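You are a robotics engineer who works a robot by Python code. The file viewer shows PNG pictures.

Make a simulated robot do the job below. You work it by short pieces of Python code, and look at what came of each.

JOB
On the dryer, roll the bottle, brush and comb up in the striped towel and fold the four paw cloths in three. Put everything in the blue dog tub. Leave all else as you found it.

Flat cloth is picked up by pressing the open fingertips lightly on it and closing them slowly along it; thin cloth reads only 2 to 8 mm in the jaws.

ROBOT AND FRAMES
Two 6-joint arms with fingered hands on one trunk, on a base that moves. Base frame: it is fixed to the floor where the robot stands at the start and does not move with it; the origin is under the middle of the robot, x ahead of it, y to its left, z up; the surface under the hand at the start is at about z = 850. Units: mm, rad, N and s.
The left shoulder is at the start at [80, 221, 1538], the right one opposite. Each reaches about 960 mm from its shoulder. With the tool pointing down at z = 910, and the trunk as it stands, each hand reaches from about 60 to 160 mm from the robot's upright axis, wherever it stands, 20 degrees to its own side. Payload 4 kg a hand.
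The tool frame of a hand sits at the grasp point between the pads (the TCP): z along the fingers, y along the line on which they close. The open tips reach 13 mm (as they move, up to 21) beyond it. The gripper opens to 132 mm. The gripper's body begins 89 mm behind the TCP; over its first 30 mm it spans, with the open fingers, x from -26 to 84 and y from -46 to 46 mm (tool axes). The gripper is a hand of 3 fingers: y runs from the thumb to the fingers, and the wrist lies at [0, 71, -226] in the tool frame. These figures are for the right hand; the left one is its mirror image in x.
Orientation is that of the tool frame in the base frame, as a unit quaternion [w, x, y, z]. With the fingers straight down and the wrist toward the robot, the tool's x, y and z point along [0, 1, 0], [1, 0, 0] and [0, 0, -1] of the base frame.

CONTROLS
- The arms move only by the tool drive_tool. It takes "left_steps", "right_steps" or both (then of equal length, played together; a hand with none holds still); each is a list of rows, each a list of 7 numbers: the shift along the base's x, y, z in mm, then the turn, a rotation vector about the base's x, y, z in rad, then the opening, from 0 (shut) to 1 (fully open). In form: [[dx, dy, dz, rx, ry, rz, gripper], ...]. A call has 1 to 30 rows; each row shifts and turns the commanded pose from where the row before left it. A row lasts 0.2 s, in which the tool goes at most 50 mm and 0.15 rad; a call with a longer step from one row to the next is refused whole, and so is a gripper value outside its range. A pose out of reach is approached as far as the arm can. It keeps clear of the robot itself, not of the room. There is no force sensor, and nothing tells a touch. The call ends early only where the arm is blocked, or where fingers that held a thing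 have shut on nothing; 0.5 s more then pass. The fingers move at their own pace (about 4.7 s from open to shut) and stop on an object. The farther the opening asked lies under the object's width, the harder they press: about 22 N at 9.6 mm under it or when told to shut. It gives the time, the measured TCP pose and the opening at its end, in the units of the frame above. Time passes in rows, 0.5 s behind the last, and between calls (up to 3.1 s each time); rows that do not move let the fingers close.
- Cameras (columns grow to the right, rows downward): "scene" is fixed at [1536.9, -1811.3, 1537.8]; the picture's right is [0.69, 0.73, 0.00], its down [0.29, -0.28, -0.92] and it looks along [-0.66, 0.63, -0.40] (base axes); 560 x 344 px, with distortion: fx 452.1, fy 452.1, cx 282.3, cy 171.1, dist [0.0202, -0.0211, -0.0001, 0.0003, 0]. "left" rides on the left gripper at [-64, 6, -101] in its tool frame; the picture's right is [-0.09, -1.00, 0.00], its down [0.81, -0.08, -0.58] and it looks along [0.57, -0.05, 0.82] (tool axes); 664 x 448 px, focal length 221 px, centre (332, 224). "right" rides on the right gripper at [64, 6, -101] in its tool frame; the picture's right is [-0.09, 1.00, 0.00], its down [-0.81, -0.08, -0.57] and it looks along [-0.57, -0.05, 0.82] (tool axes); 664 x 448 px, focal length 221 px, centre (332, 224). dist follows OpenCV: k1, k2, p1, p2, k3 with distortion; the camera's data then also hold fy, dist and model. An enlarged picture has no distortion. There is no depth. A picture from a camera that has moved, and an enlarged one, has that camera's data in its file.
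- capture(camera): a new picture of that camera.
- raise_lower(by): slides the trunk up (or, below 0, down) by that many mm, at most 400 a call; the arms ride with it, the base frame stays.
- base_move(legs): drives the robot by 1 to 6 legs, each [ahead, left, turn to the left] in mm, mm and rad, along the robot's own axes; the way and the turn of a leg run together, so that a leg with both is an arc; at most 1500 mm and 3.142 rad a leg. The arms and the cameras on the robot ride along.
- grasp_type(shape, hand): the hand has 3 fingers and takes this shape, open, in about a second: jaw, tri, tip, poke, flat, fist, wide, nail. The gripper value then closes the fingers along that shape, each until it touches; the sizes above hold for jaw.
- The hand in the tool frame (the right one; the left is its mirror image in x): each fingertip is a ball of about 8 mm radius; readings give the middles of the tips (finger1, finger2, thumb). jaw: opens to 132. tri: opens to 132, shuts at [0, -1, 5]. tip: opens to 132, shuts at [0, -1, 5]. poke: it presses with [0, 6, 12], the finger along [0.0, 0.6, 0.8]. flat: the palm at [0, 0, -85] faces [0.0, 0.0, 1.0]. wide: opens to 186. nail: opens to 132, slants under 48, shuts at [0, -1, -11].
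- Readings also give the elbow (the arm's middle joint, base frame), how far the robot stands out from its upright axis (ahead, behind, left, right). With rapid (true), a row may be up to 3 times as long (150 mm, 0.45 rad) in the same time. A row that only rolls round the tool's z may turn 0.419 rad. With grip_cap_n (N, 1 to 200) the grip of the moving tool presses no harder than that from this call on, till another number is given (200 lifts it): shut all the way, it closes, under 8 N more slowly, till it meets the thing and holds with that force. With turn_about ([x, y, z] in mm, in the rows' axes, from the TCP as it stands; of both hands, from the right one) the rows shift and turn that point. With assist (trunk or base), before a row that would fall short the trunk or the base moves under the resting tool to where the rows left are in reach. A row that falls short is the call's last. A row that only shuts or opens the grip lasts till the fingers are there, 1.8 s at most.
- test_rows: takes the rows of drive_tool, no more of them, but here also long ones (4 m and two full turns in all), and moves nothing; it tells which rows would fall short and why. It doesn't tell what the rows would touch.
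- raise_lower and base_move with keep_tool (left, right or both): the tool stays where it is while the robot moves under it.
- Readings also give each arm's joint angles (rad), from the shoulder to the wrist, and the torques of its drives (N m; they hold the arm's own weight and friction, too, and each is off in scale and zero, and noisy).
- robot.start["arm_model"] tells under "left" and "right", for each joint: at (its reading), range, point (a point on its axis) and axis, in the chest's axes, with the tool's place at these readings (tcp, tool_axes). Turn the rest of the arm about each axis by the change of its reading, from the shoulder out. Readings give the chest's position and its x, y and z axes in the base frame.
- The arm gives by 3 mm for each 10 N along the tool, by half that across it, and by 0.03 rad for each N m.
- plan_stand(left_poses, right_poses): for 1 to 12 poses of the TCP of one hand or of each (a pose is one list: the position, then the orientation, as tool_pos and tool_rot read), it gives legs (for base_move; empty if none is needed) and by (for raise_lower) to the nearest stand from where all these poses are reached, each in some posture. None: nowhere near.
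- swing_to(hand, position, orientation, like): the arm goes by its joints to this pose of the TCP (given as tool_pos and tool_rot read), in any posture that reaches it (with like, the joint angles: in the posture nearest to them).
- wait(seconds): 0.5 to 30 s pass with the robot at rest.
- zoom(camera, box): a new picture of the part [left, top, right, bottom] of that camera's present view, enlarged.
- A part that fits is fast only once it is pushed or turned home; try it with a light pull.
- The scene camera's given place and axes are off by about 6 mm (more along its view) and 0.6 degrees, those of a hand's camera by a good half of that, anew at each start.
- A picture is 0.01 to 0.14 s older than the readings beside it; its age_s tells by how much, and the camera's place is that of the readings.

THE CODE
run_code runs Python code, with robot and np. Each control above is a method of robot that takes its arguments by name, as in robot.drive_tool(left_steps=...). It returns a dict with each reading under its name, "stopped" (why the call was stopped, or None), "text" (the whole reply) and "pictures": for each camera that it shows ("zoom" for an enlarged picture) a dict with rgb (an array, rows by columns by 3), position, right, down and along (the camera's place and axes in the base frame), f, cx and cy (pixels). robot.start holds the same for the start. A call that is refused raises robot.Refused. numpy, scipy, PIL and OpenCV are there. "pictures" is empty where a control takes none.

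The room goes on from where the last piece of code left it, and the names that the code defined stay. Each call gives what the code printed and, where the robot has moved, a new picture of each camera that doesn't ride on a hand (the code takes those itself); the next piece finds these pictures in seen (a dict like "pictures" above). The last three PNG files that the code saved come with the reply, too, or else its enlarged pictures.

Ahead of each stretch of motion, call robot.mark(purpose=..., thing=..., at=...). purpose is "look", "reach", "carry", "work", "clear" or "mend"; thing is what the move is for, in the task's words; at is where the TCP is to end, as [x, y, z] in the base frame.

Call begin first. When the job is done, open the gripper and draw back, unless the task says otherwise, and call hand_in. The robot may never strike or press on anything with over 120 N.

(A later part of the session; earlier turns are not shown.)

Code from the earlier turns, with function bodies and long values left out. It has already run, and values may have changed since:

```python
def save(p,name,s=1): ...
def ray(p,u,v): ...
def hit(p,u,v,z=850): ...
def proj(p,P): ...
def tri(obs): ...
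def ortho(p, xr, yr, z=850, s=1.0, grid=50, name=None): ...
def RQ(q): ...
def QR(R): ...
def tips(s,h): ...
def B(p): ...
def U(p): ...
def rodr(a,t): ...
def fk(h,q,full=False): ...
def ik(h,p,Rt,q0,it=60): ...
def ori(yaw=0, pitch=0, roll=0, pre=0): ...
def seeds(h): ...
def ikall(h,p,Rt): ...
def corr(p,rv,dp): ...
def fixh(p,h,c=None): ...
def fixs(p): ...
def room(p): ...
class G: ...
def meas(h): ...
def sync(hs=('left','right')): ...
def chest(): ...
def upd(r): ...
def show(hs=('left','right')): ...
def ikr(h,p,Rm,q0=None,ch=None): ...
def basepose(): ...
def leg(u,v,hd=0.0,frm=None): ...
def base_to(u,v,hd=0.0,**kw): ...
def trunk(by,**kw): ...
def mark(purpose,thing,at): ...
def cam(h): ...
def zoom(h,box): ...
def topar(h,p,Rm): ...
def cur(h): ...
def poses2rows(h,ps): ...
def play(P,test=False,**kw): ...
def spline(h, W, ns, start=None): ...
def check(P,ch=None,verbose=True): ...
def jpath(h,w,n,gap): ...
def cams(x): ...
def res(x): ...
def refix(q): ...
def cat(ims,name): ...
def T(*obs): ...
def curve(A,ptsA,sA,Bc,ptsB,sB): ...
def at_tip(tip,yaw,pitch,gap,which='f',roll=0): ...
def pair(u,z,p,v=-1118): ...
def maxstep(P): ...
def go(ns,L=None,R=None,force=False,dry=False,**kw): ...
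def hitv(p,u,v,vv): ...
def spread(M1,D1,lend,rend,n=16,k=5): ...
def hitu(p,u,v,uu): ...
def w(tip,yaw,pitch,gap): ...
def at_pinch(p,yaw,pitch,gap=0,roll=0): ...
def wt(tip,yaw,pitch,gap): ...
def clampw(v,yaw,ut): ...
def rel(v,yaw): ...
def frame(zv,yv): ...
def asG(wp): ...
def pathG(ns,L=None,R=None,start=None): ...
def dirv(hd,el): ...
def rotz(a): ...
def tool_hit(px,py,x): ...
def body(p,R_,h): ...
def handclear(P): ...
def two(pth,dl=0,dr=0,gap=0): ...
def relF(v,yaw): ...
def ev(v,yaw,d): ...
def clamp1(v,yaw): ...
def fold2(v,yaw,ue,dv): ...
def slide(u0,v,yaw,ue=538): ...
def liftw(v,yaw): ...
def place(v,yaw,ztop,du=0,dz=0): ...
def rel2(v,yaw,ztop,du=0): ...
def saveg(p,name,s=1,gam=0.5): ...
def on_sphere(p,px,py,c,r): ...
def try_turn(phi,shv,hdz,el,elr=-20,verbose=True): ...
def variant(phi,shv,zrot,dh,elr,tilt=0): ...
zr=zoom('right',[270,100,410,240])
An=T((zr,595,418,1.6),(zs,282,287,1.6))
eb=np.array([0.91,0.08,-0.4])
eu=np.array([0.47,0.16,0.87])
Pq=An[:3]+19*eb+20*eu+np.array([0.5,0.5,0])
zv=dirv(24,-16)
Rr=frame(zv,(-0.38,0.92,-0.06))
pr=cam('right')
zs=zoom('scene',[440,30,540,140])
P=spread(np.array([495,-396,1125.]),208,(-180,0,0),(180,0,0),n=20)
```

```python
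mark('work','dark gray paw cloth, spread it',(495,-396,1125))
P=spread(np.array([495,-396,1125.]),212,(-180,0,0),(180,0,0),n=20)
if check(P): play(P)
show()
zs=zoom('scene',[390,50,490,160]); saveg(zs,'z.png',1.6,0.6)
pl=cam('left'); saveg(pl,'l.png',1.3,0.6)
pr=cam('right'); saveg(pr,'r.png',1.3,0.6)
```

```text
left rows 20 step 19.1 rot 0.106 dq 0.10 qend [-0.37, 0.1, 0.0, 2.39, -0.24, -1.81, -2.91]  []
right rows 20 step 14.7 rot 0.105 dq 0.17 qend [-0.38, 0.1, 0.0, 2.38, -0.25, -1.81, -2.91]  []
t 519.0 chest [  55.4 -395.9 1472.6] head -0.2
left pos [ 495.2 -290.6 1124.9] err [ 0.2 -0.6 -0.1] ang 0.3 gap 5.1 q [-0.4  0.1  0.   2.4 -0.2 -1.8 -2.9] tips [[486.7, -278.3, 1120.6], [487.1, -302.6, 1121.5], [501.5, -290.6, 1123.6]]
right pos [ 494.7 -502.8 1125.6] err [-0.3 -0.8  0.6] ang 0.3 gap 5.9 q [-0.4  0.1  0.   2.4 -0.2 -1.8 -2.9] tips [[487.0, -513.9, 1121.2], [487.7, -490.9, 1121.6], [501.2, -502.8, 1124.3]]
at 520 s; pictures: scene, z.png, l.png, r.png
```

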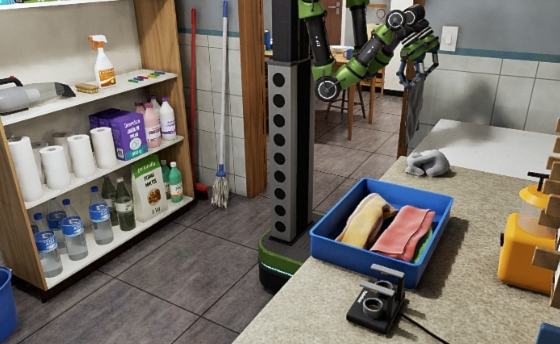

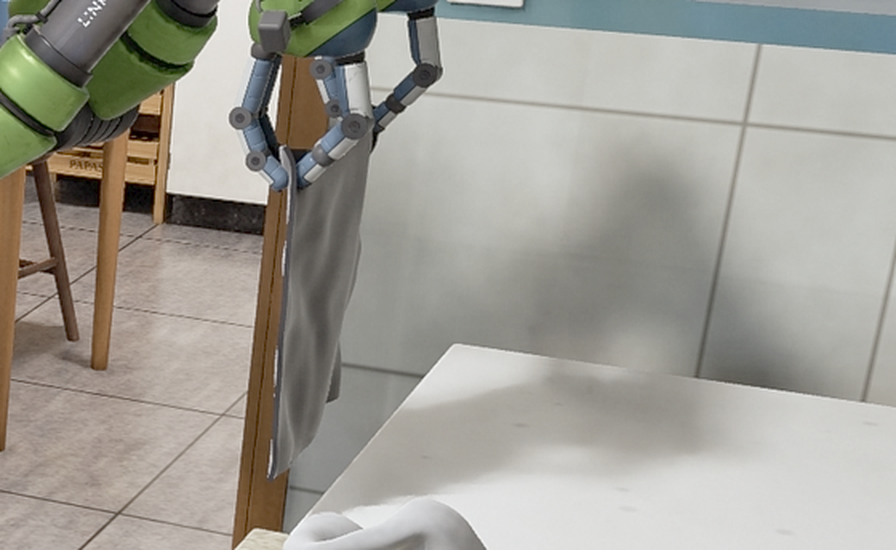

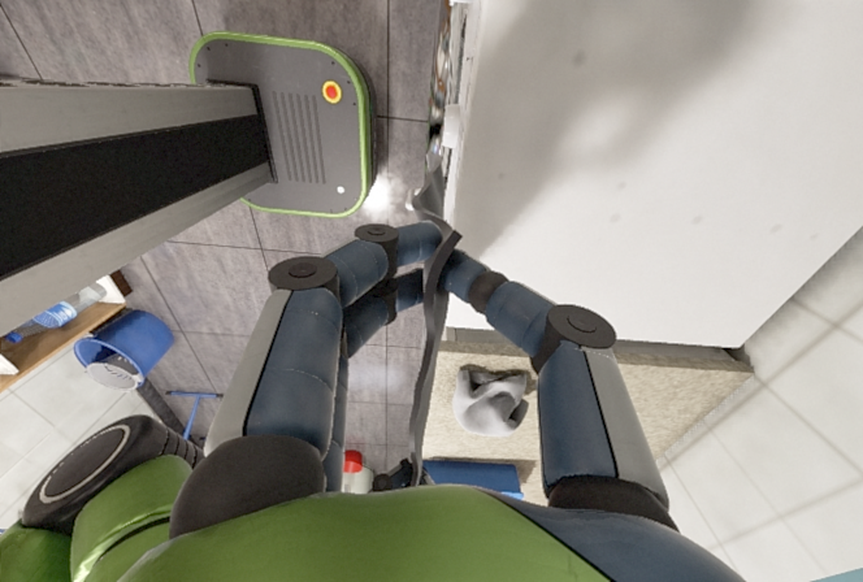

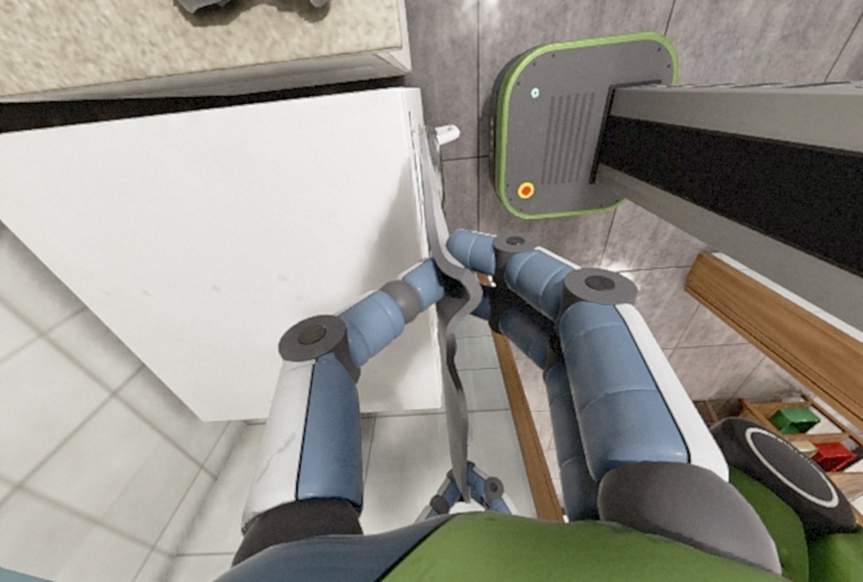

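```python
print('BR',np.round(T((pr,427,127,1.3),(zs,273,477,1.6)),1),'BL',np.round(T((pl,434,154,1.3),(zs,338,399,1.6)),1))
mark('work','dark gray paw cloth, lay it on the dryer',(752,-396,908))
vl,vr=-289,-503
Lw,Rw=two([(492,1082,0,0),(590,1052,-5,0.4),(666,995,-12,0.8),(717,945,-17,1),(750,908,-20,1)],dl=2,dr=-3)
Rw[0][2]-=6; Rw[1][2]-=5; Rw[2][2]-=3
_=go([3,4,4,3,3],L=Lw,R=Rw)
show()
zs=zoom('scene',[400,110,490,175]); saveg(zs,'z.png',1.6,0.7)
pl=cam('left'); saveg(pl,'l.png',1.5,0.7)
pr=cam('right'); saveg(pr,'r.png',1.5,0.7)
```

```text
BR [ 506.3 -535.3  895.6    5. ] BL [ 493.9 -286.2  881.1    2. ]
t 524.6 chest [  58.4 -395.9 1472.6] head -0.2
left pos [ 753.8 -290.4  907.1] err [ 1.8 -1.4 -0.9] ang 0.3 gap 4.8 q [-0.2  0.9  0.   0.5 -0.1 -1.  -2.9] tips [[744.3, -278.1, 906.0], [745.0, -302.4, 906.7], [758.7, -290.1, 903.9]]
right pos [ 746.7 -503.7  908.1] err [-0.3 -0.7  0.1] ang 0.2 gap 5.7 q [-0.2  0.8  0.   0.6 -0.1 -1.  -2.9] tips [[738.0, -514.8, 906.7], [738.7, -491.8, 906.8], [752.3, -503.8, 904.7]]
at 525 s; pictures: scene, z.png, l.png, r.png
```

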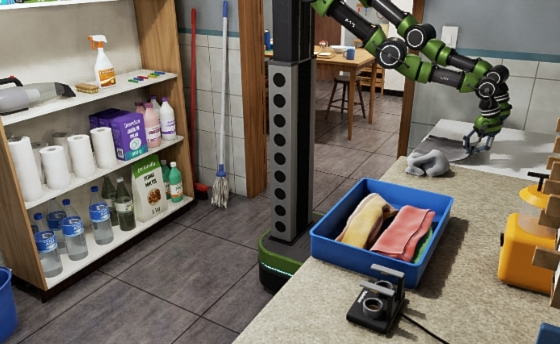

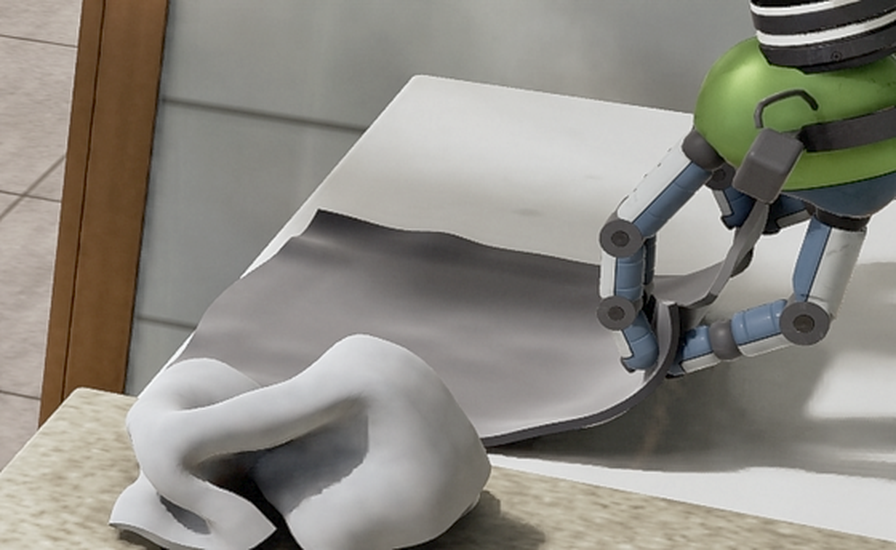

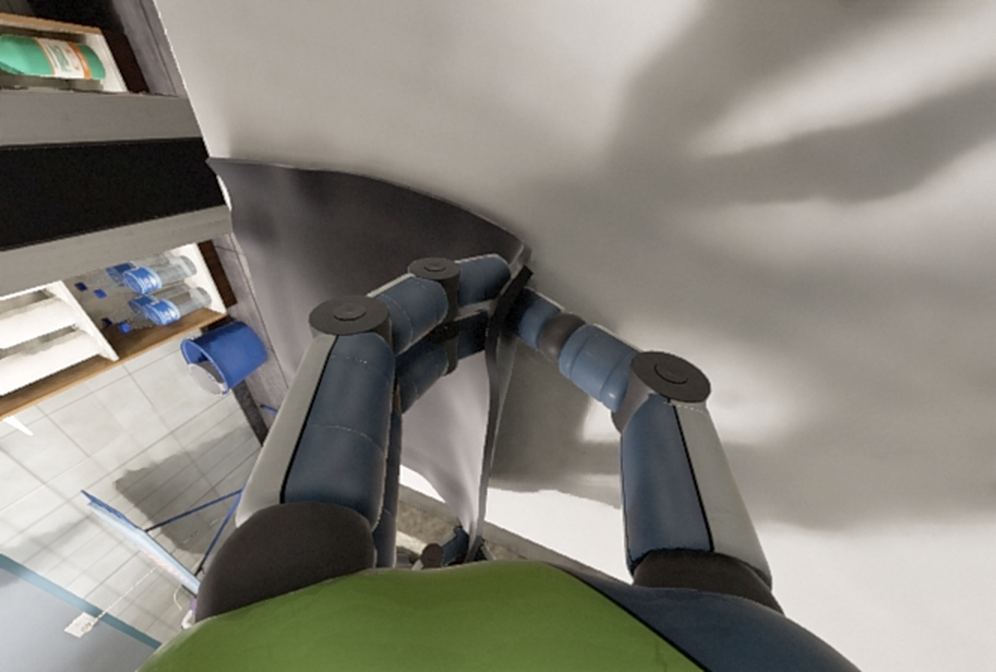

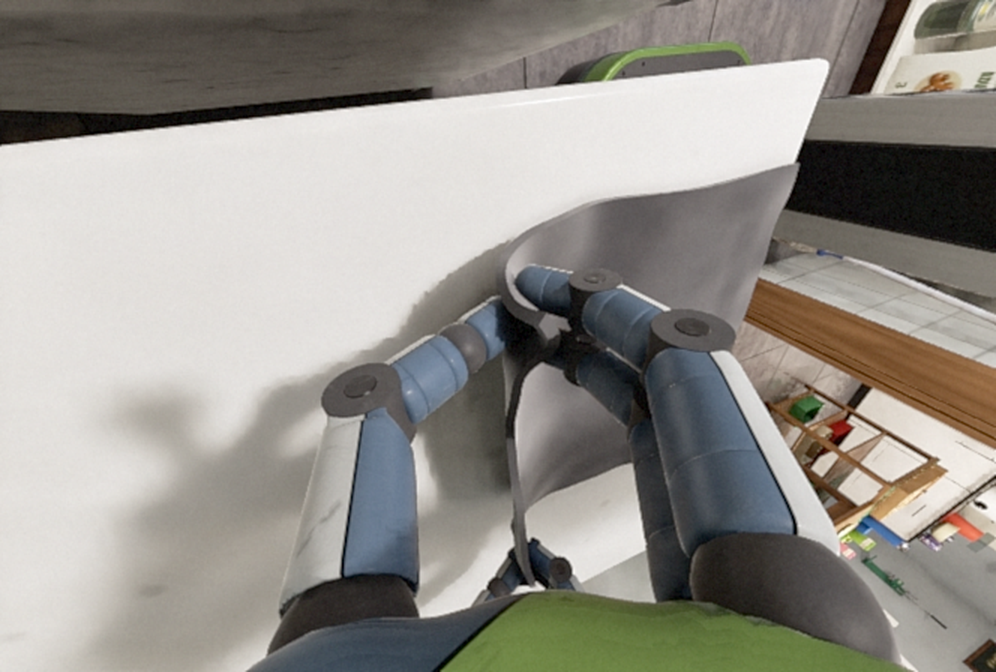

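```python
for nm,p,s_,pts in [('L',pl,1.5,[(207,160),(231,205),(240,255),(280,372),(330,173),(440,200)]),('R',pr,1.5,[(799,164),(775,230),(752,295),(700,188),(600,203)]),('S',zs,1.6,[(318,210),(290,240),(240,280),(195,330),(500,247),(550,433)])]:
    for x,y in pts: print(nm,(x,y),np.round(hit(p,x/s_,y/s_,854),0))
print(np.round(T((pl,207,160,1.5),(zs,318,210,1.6)),1))
```

```text
L (207, 160) [ 533. -273.  854.]
L (231, 205) [ 540. -298.  854.]
L (240, 255) [ 531. -335.  854.]
L (280, 372) [ 525. -452.  854.]
L (330, 173) [ 629. -266.  854.]
L (440, 200) [ 696. -269.  854.]
R (799, 164) [ 531. -520.  854.]
R (775, 230) [ 530. -479.  854.]
R (752, 295) [ 528. -427.  854.]
R (700, 188) [ 608. -518.  854.]
R (600, 203) [ 675. -522.  854.]
S (318, 210) [ 540. -247.  854.]
S (290, 240) [ 539. -299.  854.]
S (240, 280) [ 532. -368.  854.]
S (195, 330) [ 531. -445.  854.]
S (500, 247) [ 633. -259.  854.]
S (550, 433) [ 703. -492.  854.]
[ 544.6 -270.3  861.6    0.4]
at 525 s; pictures: none, as the robot has not moved
```

```python
mark('work','fold dark gray paw cloth, first fold',(649,-396,880))
Lw,Rw=two([(738,927,-8,1),(709,932,10,1),(674,914,27,1),(649,880,36,1)],dl=2,dr=-2)
def relF(v,yaw,u0): return [wt((u0+12,v,882),yaw,14,22), wt((u0+11,v,882),yaw,-2,42), wt((u0,v,890),yaw,-4,50)]
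_=go([3,3,3,3,4,3,2],L=Lw+relF(vl,-180,651),R=Rw+relF(vr,180,647))
show()
zs=zoom('scene',[400,110,490,175]); saveg(zs,'z.png',1.6,0.7)
pl=cam('left'); saveg(pl,'l.png',1.5,0.6)
pr=cam('right'); saveg(pr,'r.png',1.5,0.6)
```

```text
t 530.0 chest [  56.4 -395.9 1472.6] head -0.2
left pos [ 617.7 -290.   896. ] err [-0.2 -1.  -0.3] ang 0.2 gap 49.5 q [-0.3  0.2  0.   1.6 -0.2 -1.1 -2.9] tips [[585.1, -278.6, 893.1], [584.6, -301.8, 893.4], [651.2, -290.2, 888.9]]
right pos [ 613.2 -504.6  896.5] err [-0.7 -1.6  0.2] ang 0.4 gap 49.5 q [-0.3  0.2  0.   1.6 -0.2 -1.1 -2.9] tips [[579.6, -515.7, 893.6], [580.1, -491.9, 894.5], [646.9, -504.7, 890.5]]
at 530 s; pictures: scene, z.png, l.png, r.png
```

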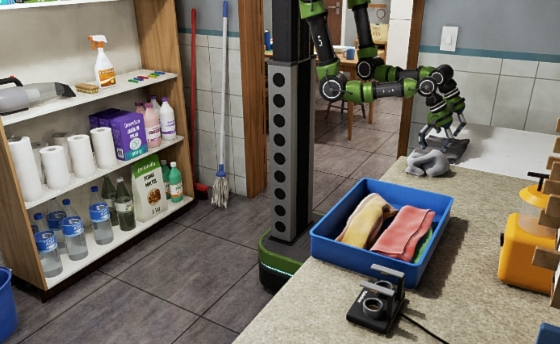

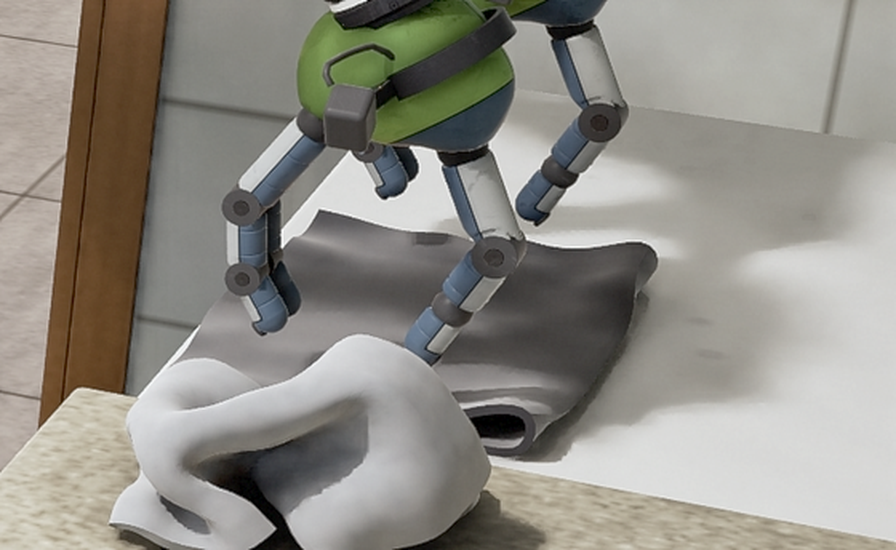

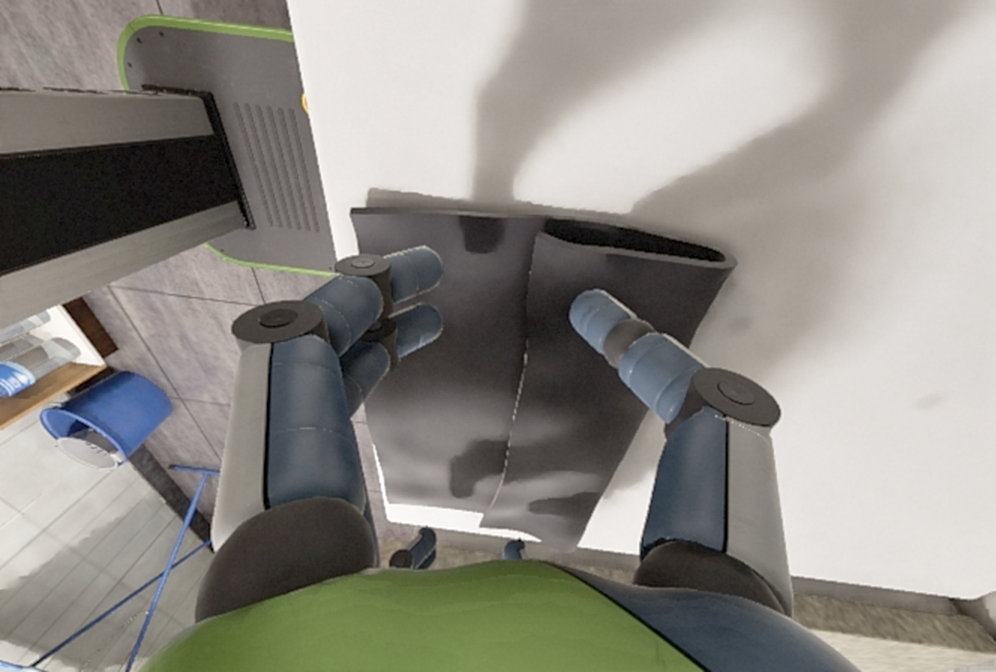

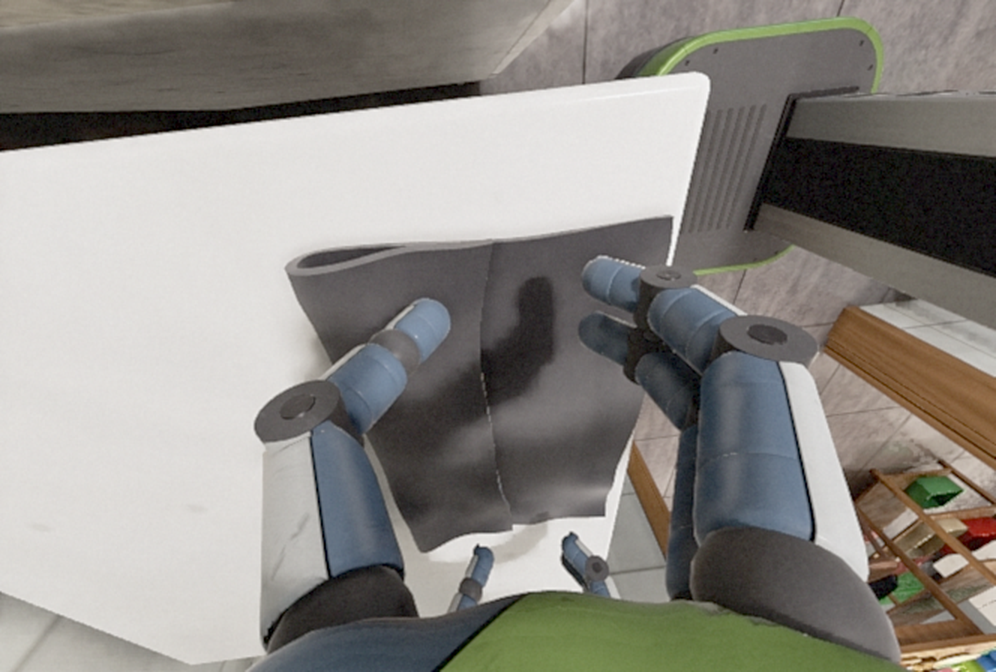

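```python
for nm,p,s_,pts in [('L',pl,1.5,[(351,210,857),(539,234,860),(736,262,861),(522,380,859),(370,430,854),(481,527,859)]),('R',pr,1.5,[(672,216,854),(493,242,859),(286,268,861),(487,400,859),(630,435,854),(605,516,856)])]:
    for x,y,zz in pts: print(nm,(x,y),np.round(hit(p,x/s_,y/s_,zz),0))
```

```text
L (351, 210) [ 543. -271.  857.]
L (539, 234) [ 626. -270.  860.]
L (736, 262) [ 710. -272.  861.]
L (522, 380) [ 630. -355.  859.]
L (370, 430) [ 530. -425.  854.]
L (481, 527) [ 618. -535.  859.]
R (672, 216) [ 536. -521.  854.]
R (493, 242) [ 617. -521.  859.]
R (286, 268) [ 705. -521.  861.]
R (487, 400) [ 631. -426.  859.]
R (630, 435) [ 534. -368.  854.]
R (605, 516) [ 543. -258.  856.]
at 530 s; pictures: none, as the robot has not moved
```

```python
mark('work','dark gray paw cloth, slide near edge over the front',(510,-395,850))
vl,vr=-292,-496
def slide1(v,yaw,u0): return [wt((u0+25,v,881),yaw,0,50), wt((u0+1,v,870),yaw,3,50), wt((u0,v,861),yaw,6,48), wt(((u0+535)/2,v,861),yaw,21,45), wt((535,v,861),yaw,35,40)]
_=go([3,2,2,2,3],L=slide1(vl,-180,575),R=slide1(vr,180,571))
show()
zs=zoom('scene',[390,110,480,175]); saveg(zs,'z.png',1.6,0.7)
pl=cam('left'); saveg(pl,'l.png',1.5,0.6)
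pr=cam('right'); saveg(pr,'r.png',1.5,0.6)
```

```text
t 533.1 chest [  53.8 -395.9 1472.6] head -0.2
left pos [ 509.6 -293.   848.5] err [ 0.2 -1.   0.6] ang 0.1 gap 39.2 q [-0.6 -0.4  0.   1.7 -1.4 -0.5 -1.6] tips [[490.6, -281.2, 827.0], [489.9, -304.8, 827.5], [536.6, -292.4, 862.2]]
right pos [ 508.9 -497.3  848.9] err [-0.5 -1.3  1. ] ang 0.2 gap 40.3 q [-0.6 -0.4  0.   1.7 -1.5 -0.5 -1.5] tips [[489.1, -509.0, 828.0], [489.2, -485.2, 829.3], [534.7, -497.2, 862.4]]
at 533 s; pictures: scene, z.png, l.png, r.png
```

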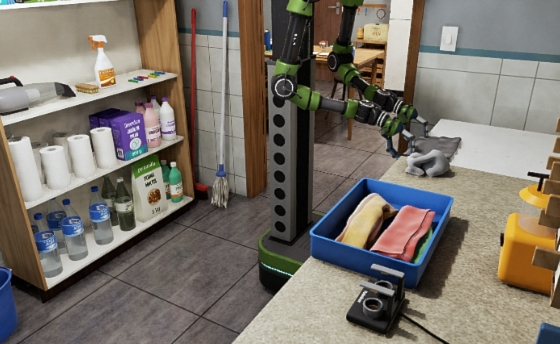

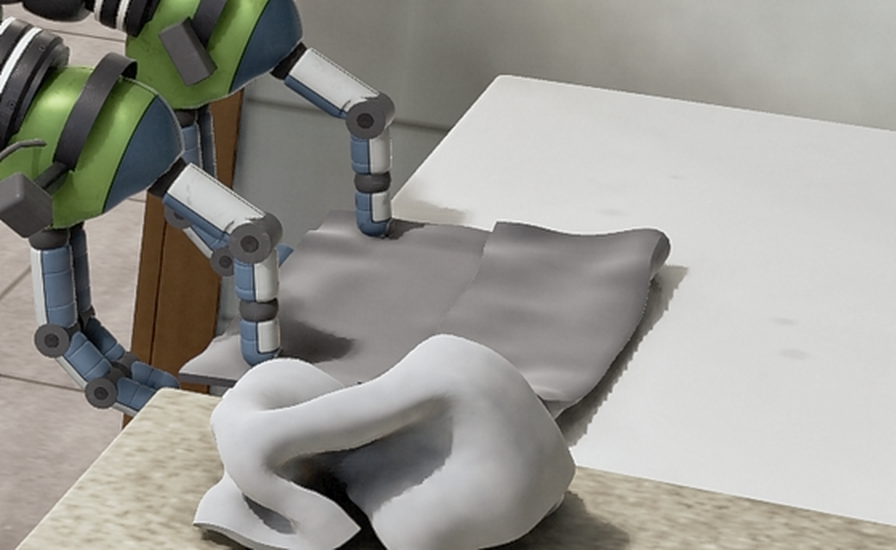

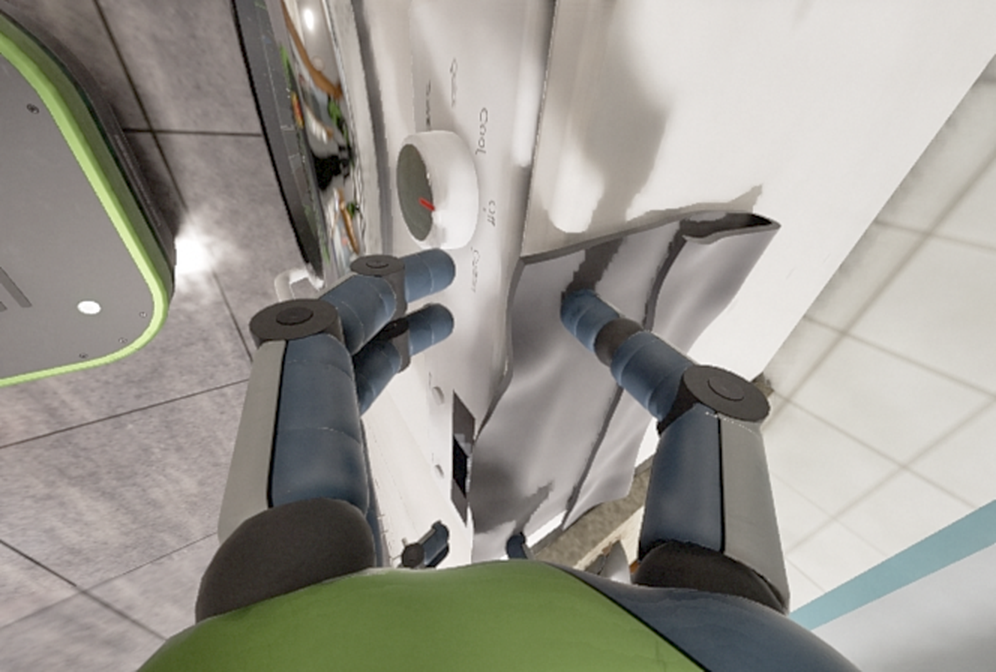

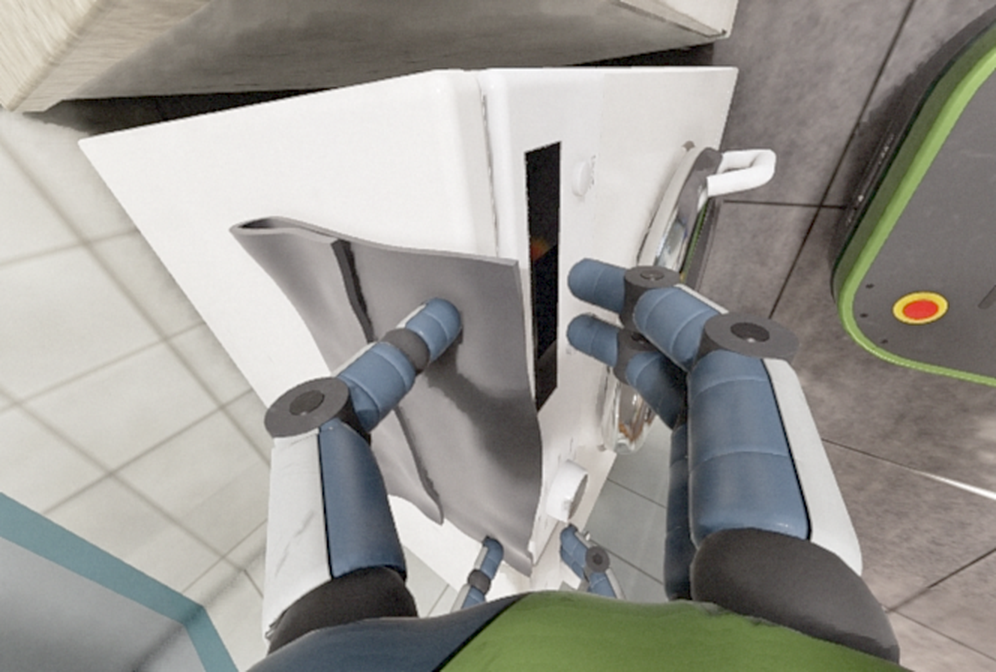

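```python
print(np.round(T((pl,521,258,1.5),(zs,329,211,1.6)),1), np.round(T((pr,517,261,1.5),(zs,180,374,1.6)),1), np.round(hit(pl,509/1.5,310/1.5,853)))
print('flap',np.round(T((pl,682,232,1.5),(zs,496,223,1.6)),1), np.round(hit(pr,335/1.5,240/1.5,859)), 'fold', np.round(T((pl,780,226,1.5),(zs,667,240,1.6)),1), np.round(hit(pr,231/1.5,230/1.5,861)))
mark('reach','dark gray paw cloth, near edge',(523,-394,864))
def clamp2(v,yaw,ut): return [wt((ut,v,861),yaw,43,18), wt((ut-1,v,863),yaw,41,8), at_pinch((ut-9,v,860),yaw,37,0)]
_=go([3,2,4],L=clamp2(vl,-180,534),R=clamp2(vr,180,535),grip_cap_n=12)
show()
zs=zoom('scene',[390,110,480,175]); saveg(zs,'z.png',1.6,0.7)
pl=cam('left'); saveg(pl,'l.png',1.5,0.6)
pr=cam('right'); saveg(pr,'r.png',1.5,0.6)
```

```text
[ 506.8 -268.4  854.     0.7] [ 504.7 -521.7  853.1    0.9] [ 505. -288.  853.]
flap [ 589.8 -266.9  860.8    1.2] [ 595. -520.  859.] fold [ 673.2 -270.1  869.2    0.5] [ 712. -513.  861.]
t 535.6 chest [  53.9 -395.8 1472.6] head -0.2
left pos [ 521.8 -292.8  863.7] err [-0.2 -0.8 -0.3] ang 0.2 gap 7.9 q [-0.5 -0.4  0.   1.7 -1.5 -0.5 -1.5] tips [[516.9, -281.5, 855.6], [516.8, -304.1, 855.4], [530.3, -292.7, 868.5]]
right pos [ 522.9 -497.1  864.2] err [-0.1 -1.1  0.2] ang 0.1 gap 4.4 q [-0.5 -0.4  0.   1.7 -1.5 -0.5 -1.6] tips [[519.2, -508.5, 854.5], [516.7, -485.4, 855.2], [531.7, -496.9, 866.6]]
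at 536 s; pictures: scene, z.png, l.png, r.png
```

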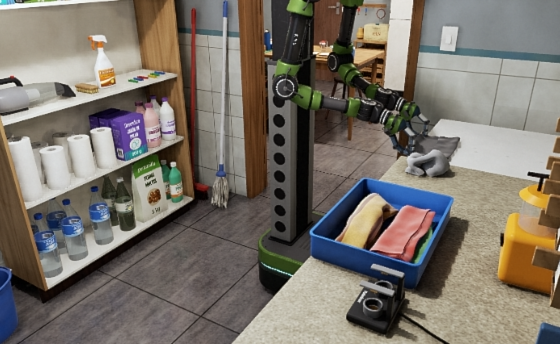

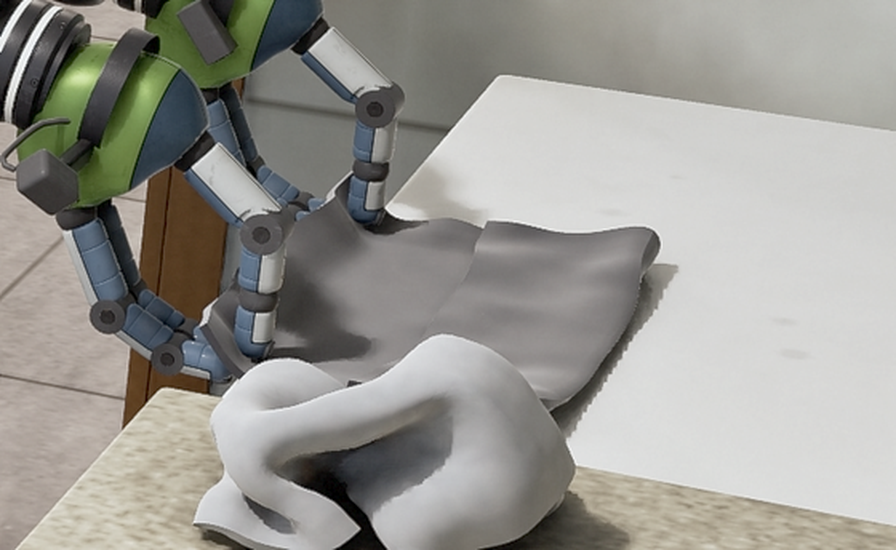

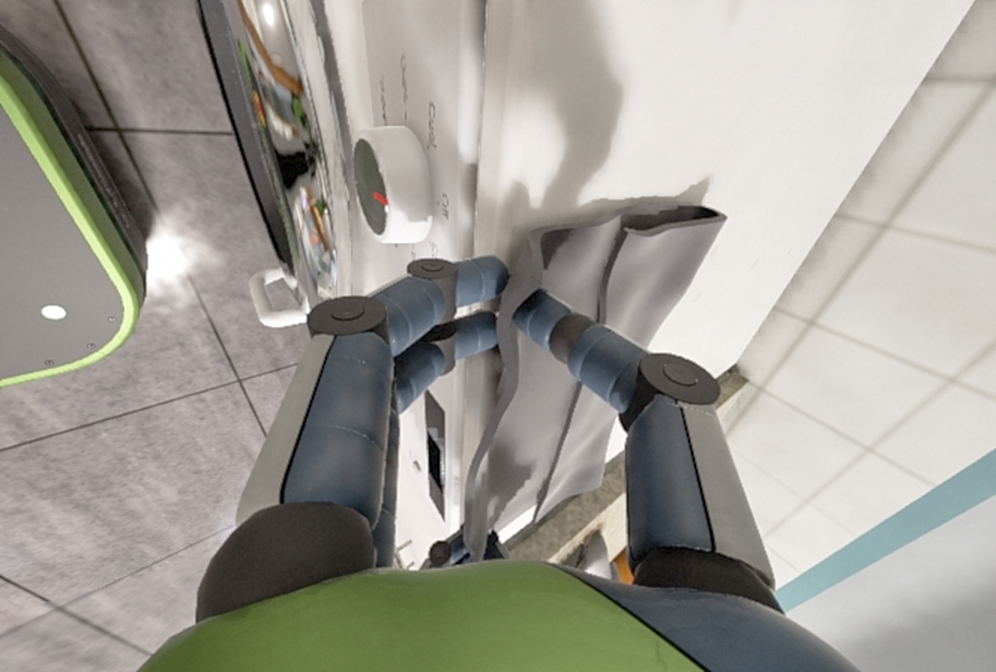

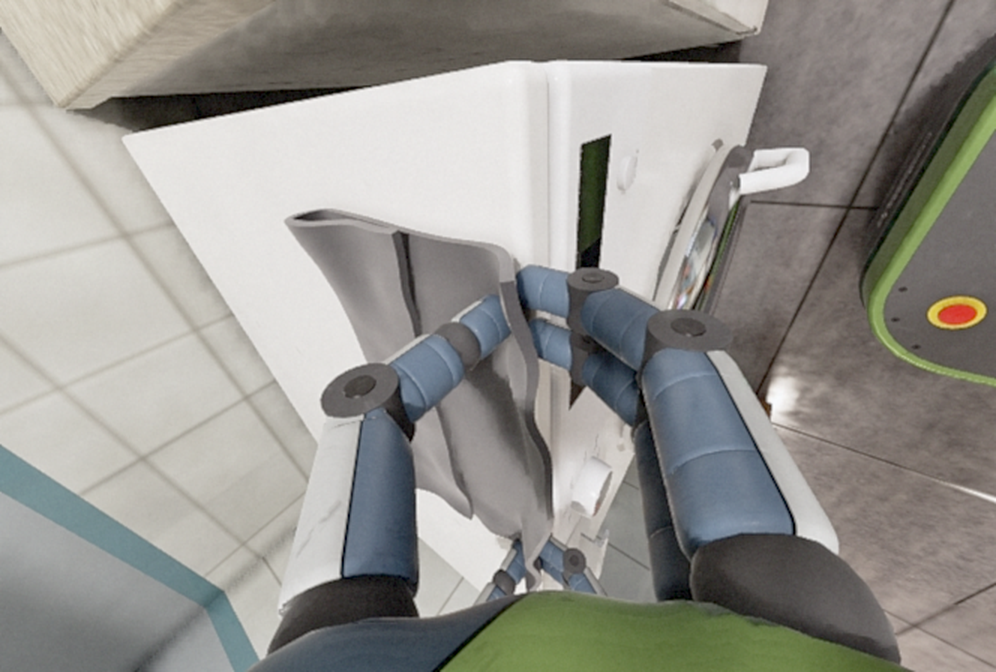

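```python
mark('work','fold dark gray paw cloth, second fold',(648,-394,888))
_=go([3,2,2,2,3,4,3,2],L=fold2(vl,-180,645,0),R=fold2(vr,180,646,0))
show()
zs=zoom('scene',[400,110,490,175]); saveg(zs,'z.png',1.6,0.7)
pl=cam('left'); saveg(pl,'l.png',1.5,0.6)
pr=cam('right'); saveg(pr,'r.png',1.5,0.6)
```

```text
t 542.0 chest [  56.6 -395.8 1472.6] head -0.2
left pos [ 681.6 -292.5  901.8] err [ 0.  -0.5  0.4] ang 0.2 gap 53.5 q [-0.2  0.2  0.   1.4 -0.2 -1.  -2.8] tips [[647.5, -280.9, 894.1], [647.6, -304.2, 894.1], [717.6, -292.7, 899.7]]
right pos [ 682.4 -497.2  901.9] err [-0.2 -1.2  0.5] ang 0.4 gap 52.6 q [-0.3  0.3  0.   1.4 -0.2 -1.  -2.8] tips [[647.9, -509.5, 894.3], [648.3, -485.6, 894.4], [717.6, -497.2, 900.1]]
at 542 s; pictures: scene, z.png, l.png, r.png
```

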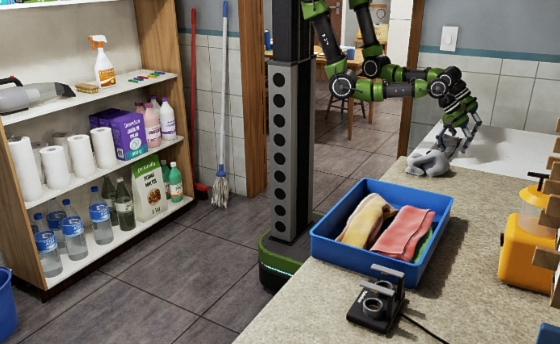

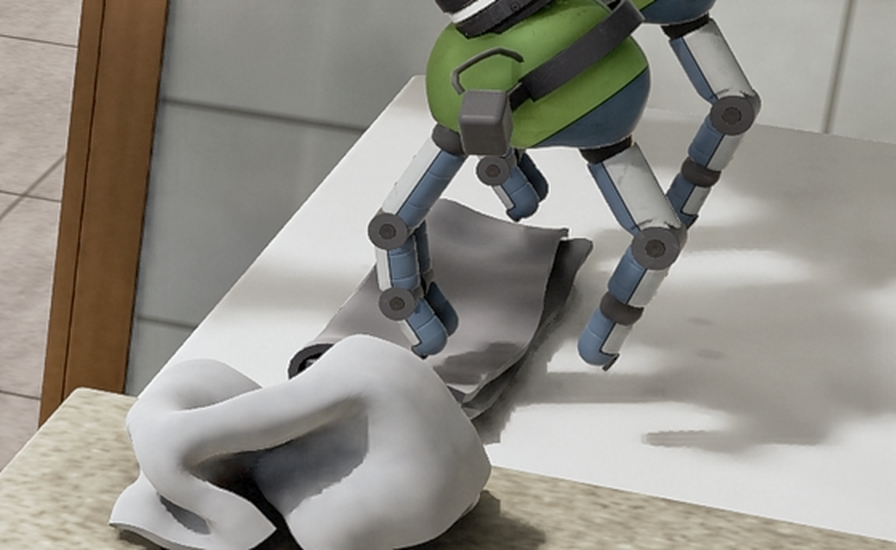

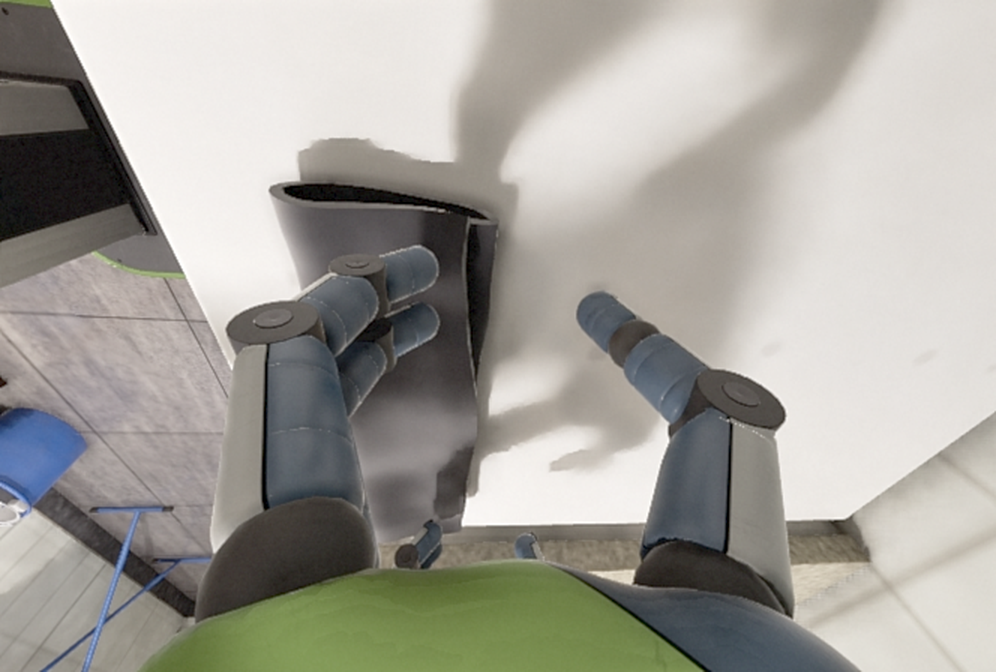

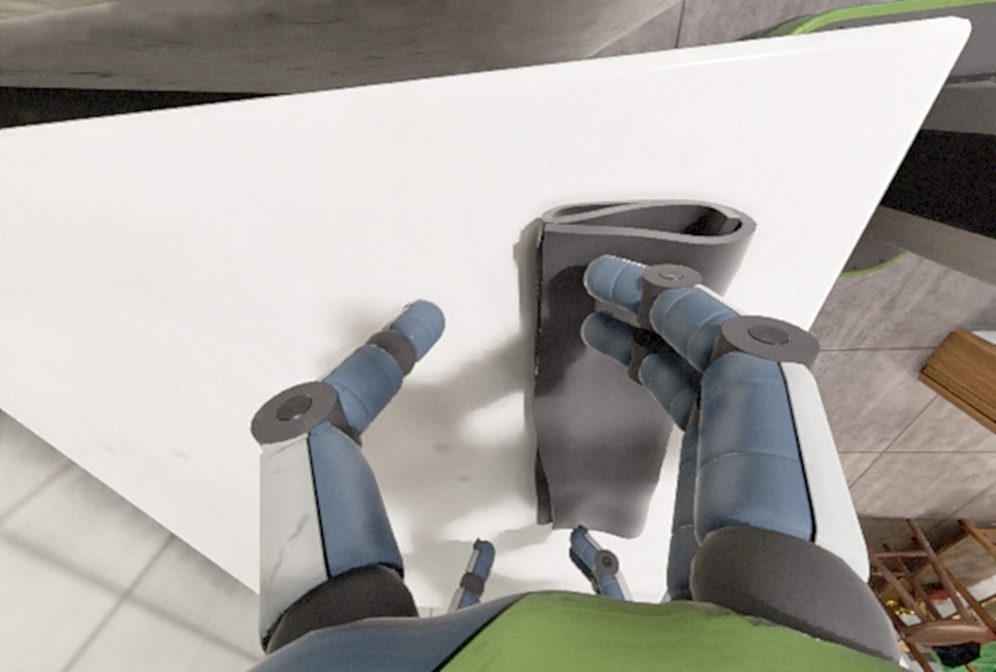

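```python
for nm,p,s_,pts in [('L',pl,1.5,[(270,190,864),(470,219,868),(498,222,858)]),('R',pr,1.5,[(756,226,862),(545,224,870),(540,218,858)])]:
    for x,y,zz in pts: print(nm,(x,y),np.round(hit(p,x/s_,y/s_,zz),0))
nl_=hit(pl,270/1.5,190/1.5,864)[0]; nr_=hit(pr,756/1.5,226/1.5,862)[0]
mark('work','slide folded dark gray paw cloth to the edge',(508,-394,854))
vl,vr=-305,-483
_=go([2,2,2,3,3,3],L=slide(nl_+43,vl,-180),R=slide(nr_+43,vr,180))
show()
pl=cam('left'); pr=cam('right')
saveg(pl,'l.png',1.3,0.6); saveg(pr,'r.png',1.3,0.6)
zs=zoom('scene',[390,120,470,175]); saveg(zs,'z.png',1.4,0.7)
```

```text
L (270, 190) [ 588. -265.  864.]
L (470, 219) [ 665. -269.  868.]
L (498, 222) [ 678. -272.  858.]
R (756, 226) [ 583. -511.  862.]
R (545, 224) [ 669. -521.  870.]
R (540, 218) [ 671. -520.  858.]
t 545.6 chest [  54.  -395.9 1472.6] head -0.2
left pos [ 506.2 -305.8  854.4] err [-0.4 -0.8  0.3] ang 0.3 gap 51.9 q [-0.6 -0.4  0.   1.7 -1.3 -0.6 -1.7] tips [[480.5, -293.6, 831.7], [479.9, -317.6, 832.7], [537.2, -306.0, 869.4]]
right pos [ 506.6 -483.9  855. ] err [-0.1 -0.9  0.9] ang 0.2 gap 52.1 q [-0.6 -0.4  0.   1.7 -1.3 -0.6 -1.7] tips [[479.9, -496.5, 832.5], [479.7, -471.3, 832.8], [538.4, -484.0, 870.0]]
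at 546 s; pictures: scene, l.png, r.png, z.png
```

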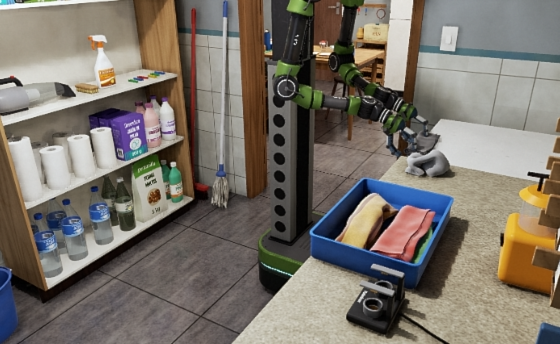

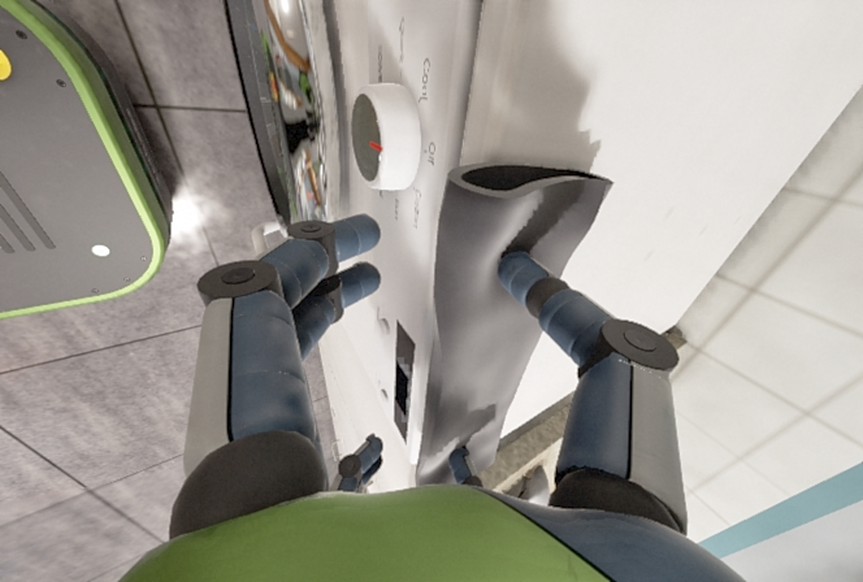

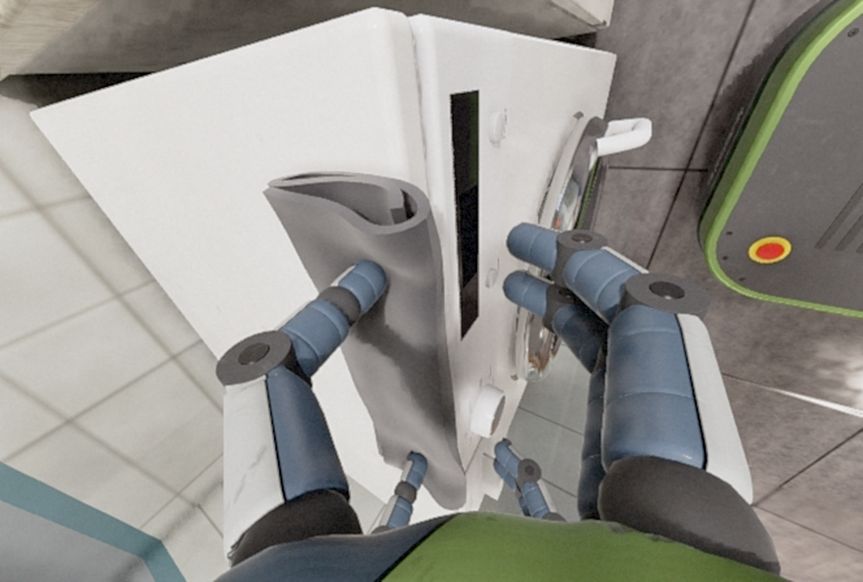

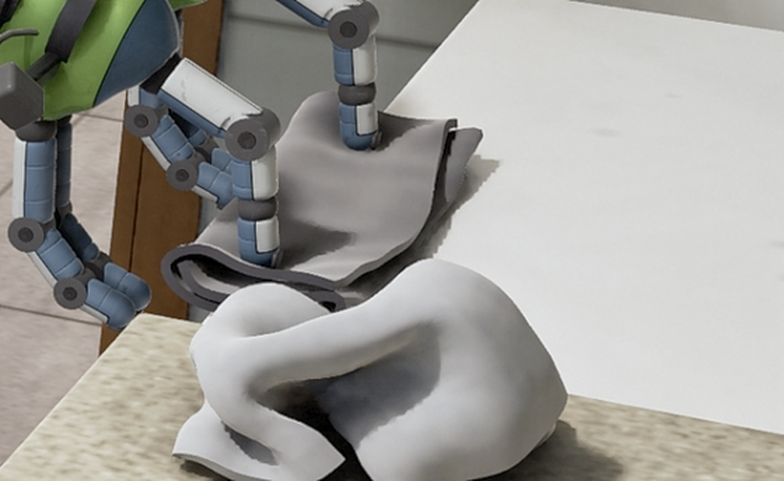

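```python
print(np.round(hit(pl,440/1.3,230/1.3,860)),np.round(hit(pr,436/1.3,260/1.3,860)))
mark('reach','folded dark gray paw cloth, near fold',(523,-394,866))
_=go([3,3,3,4],L=clampw(vl,-180,536),R=clampw(vr,180,533),grip_cap_n=10)
show()
pl=cam('left'); pr=cam('right')
saveg(pl,'l.png',1.2,0.6); saveg(pr,'r.png',1.2,0.6)
```

```text
[ 498. -283.  860.] [ 508. -494.  860.]
t 548.6 chest [  53.7 -395.9 1472.6] head -0.2
left pos [ 522.4 -305.9  864.1] err [ 0.1 -0.9 -0.2] ang 0.4 gap 12.5 q [-0.6 -0.4  0.   1.6 -1.9 -0.7 -1.1] tips [[517.5, -293.6, 852.2], [518.6, -316.6, 853.3], [532.3, -305.9, 871.3]]
right pos [ 519.6 -483.5  864.7] err [ 0.3 -0.5  0.4] ang 0.3 gap 10.6 q [-0.7 -0.4  0.   1.6 -1.9 -0.7 -1.1] tips [[514.3, -495.1, 852.6], [516.1, -471.3, 854.9], [529.7, -483.9, 871.2]]
at 549 s; pictures: scene, l.png, r.png
```

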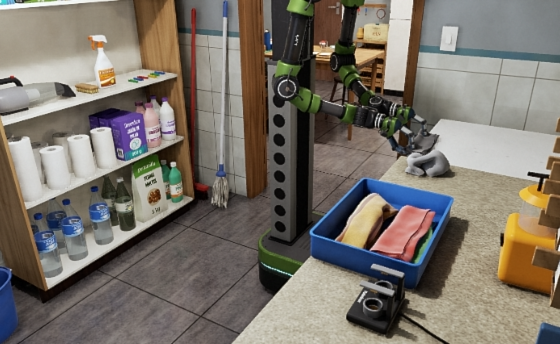

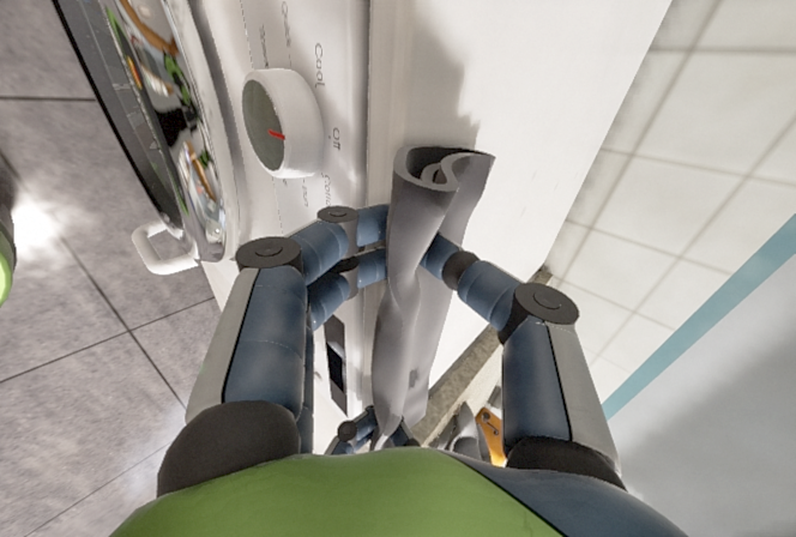

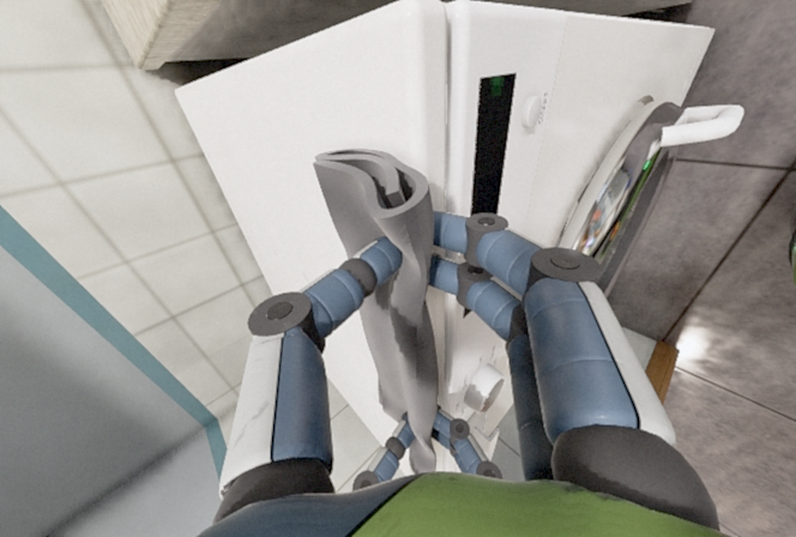

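```python
mark('carry','folded dark gray paw cloth to the blue dog tub',(720,-1178,980))
_=go([3,4,4],L=liftw(vl,-180),R=liftw(vr,180))
base_to(100,-1178,0.0)
show()
pl=cam('left'); pr=cam('right')
saveg(pl,'l.png',1.5,0.7); saveg(pr,'r.png',1.5,0.7)
zs=zoom('scene',[330,130,470,270]); saveg(zs,'z.png',2,0.7)
```

```text
t 556.2 chest [  110.6 -1179.3  1472.6] head 0.9
left pos [  723.5 -1077.7  1059.8] err [0. 0. 0.] ang 0.0 gap 12.3 q [-0.4 -0.1  0.   1.9 -0.9 -0.5 -2.3] tips [[718.3, -1065.5, 1047.9], [719.8, -1088.5, 1049.0], [733.3, -1077.6, 1066.9]]
right pos [  727.3 -1255.5  1060.1] err [0. 0. 0.] ang 0.0 gap 9.9 q [-0.4 -0.1  0.   1.9 -0.9 -0.5 -2.3] tips [[723.0, -1267.6, 1049.3], [723.7, -1243.5, 1050.2], [737.3, -1255.7, 1066.7]]
at 556 s; pictures: scene, l.png, r.png, z.png
```

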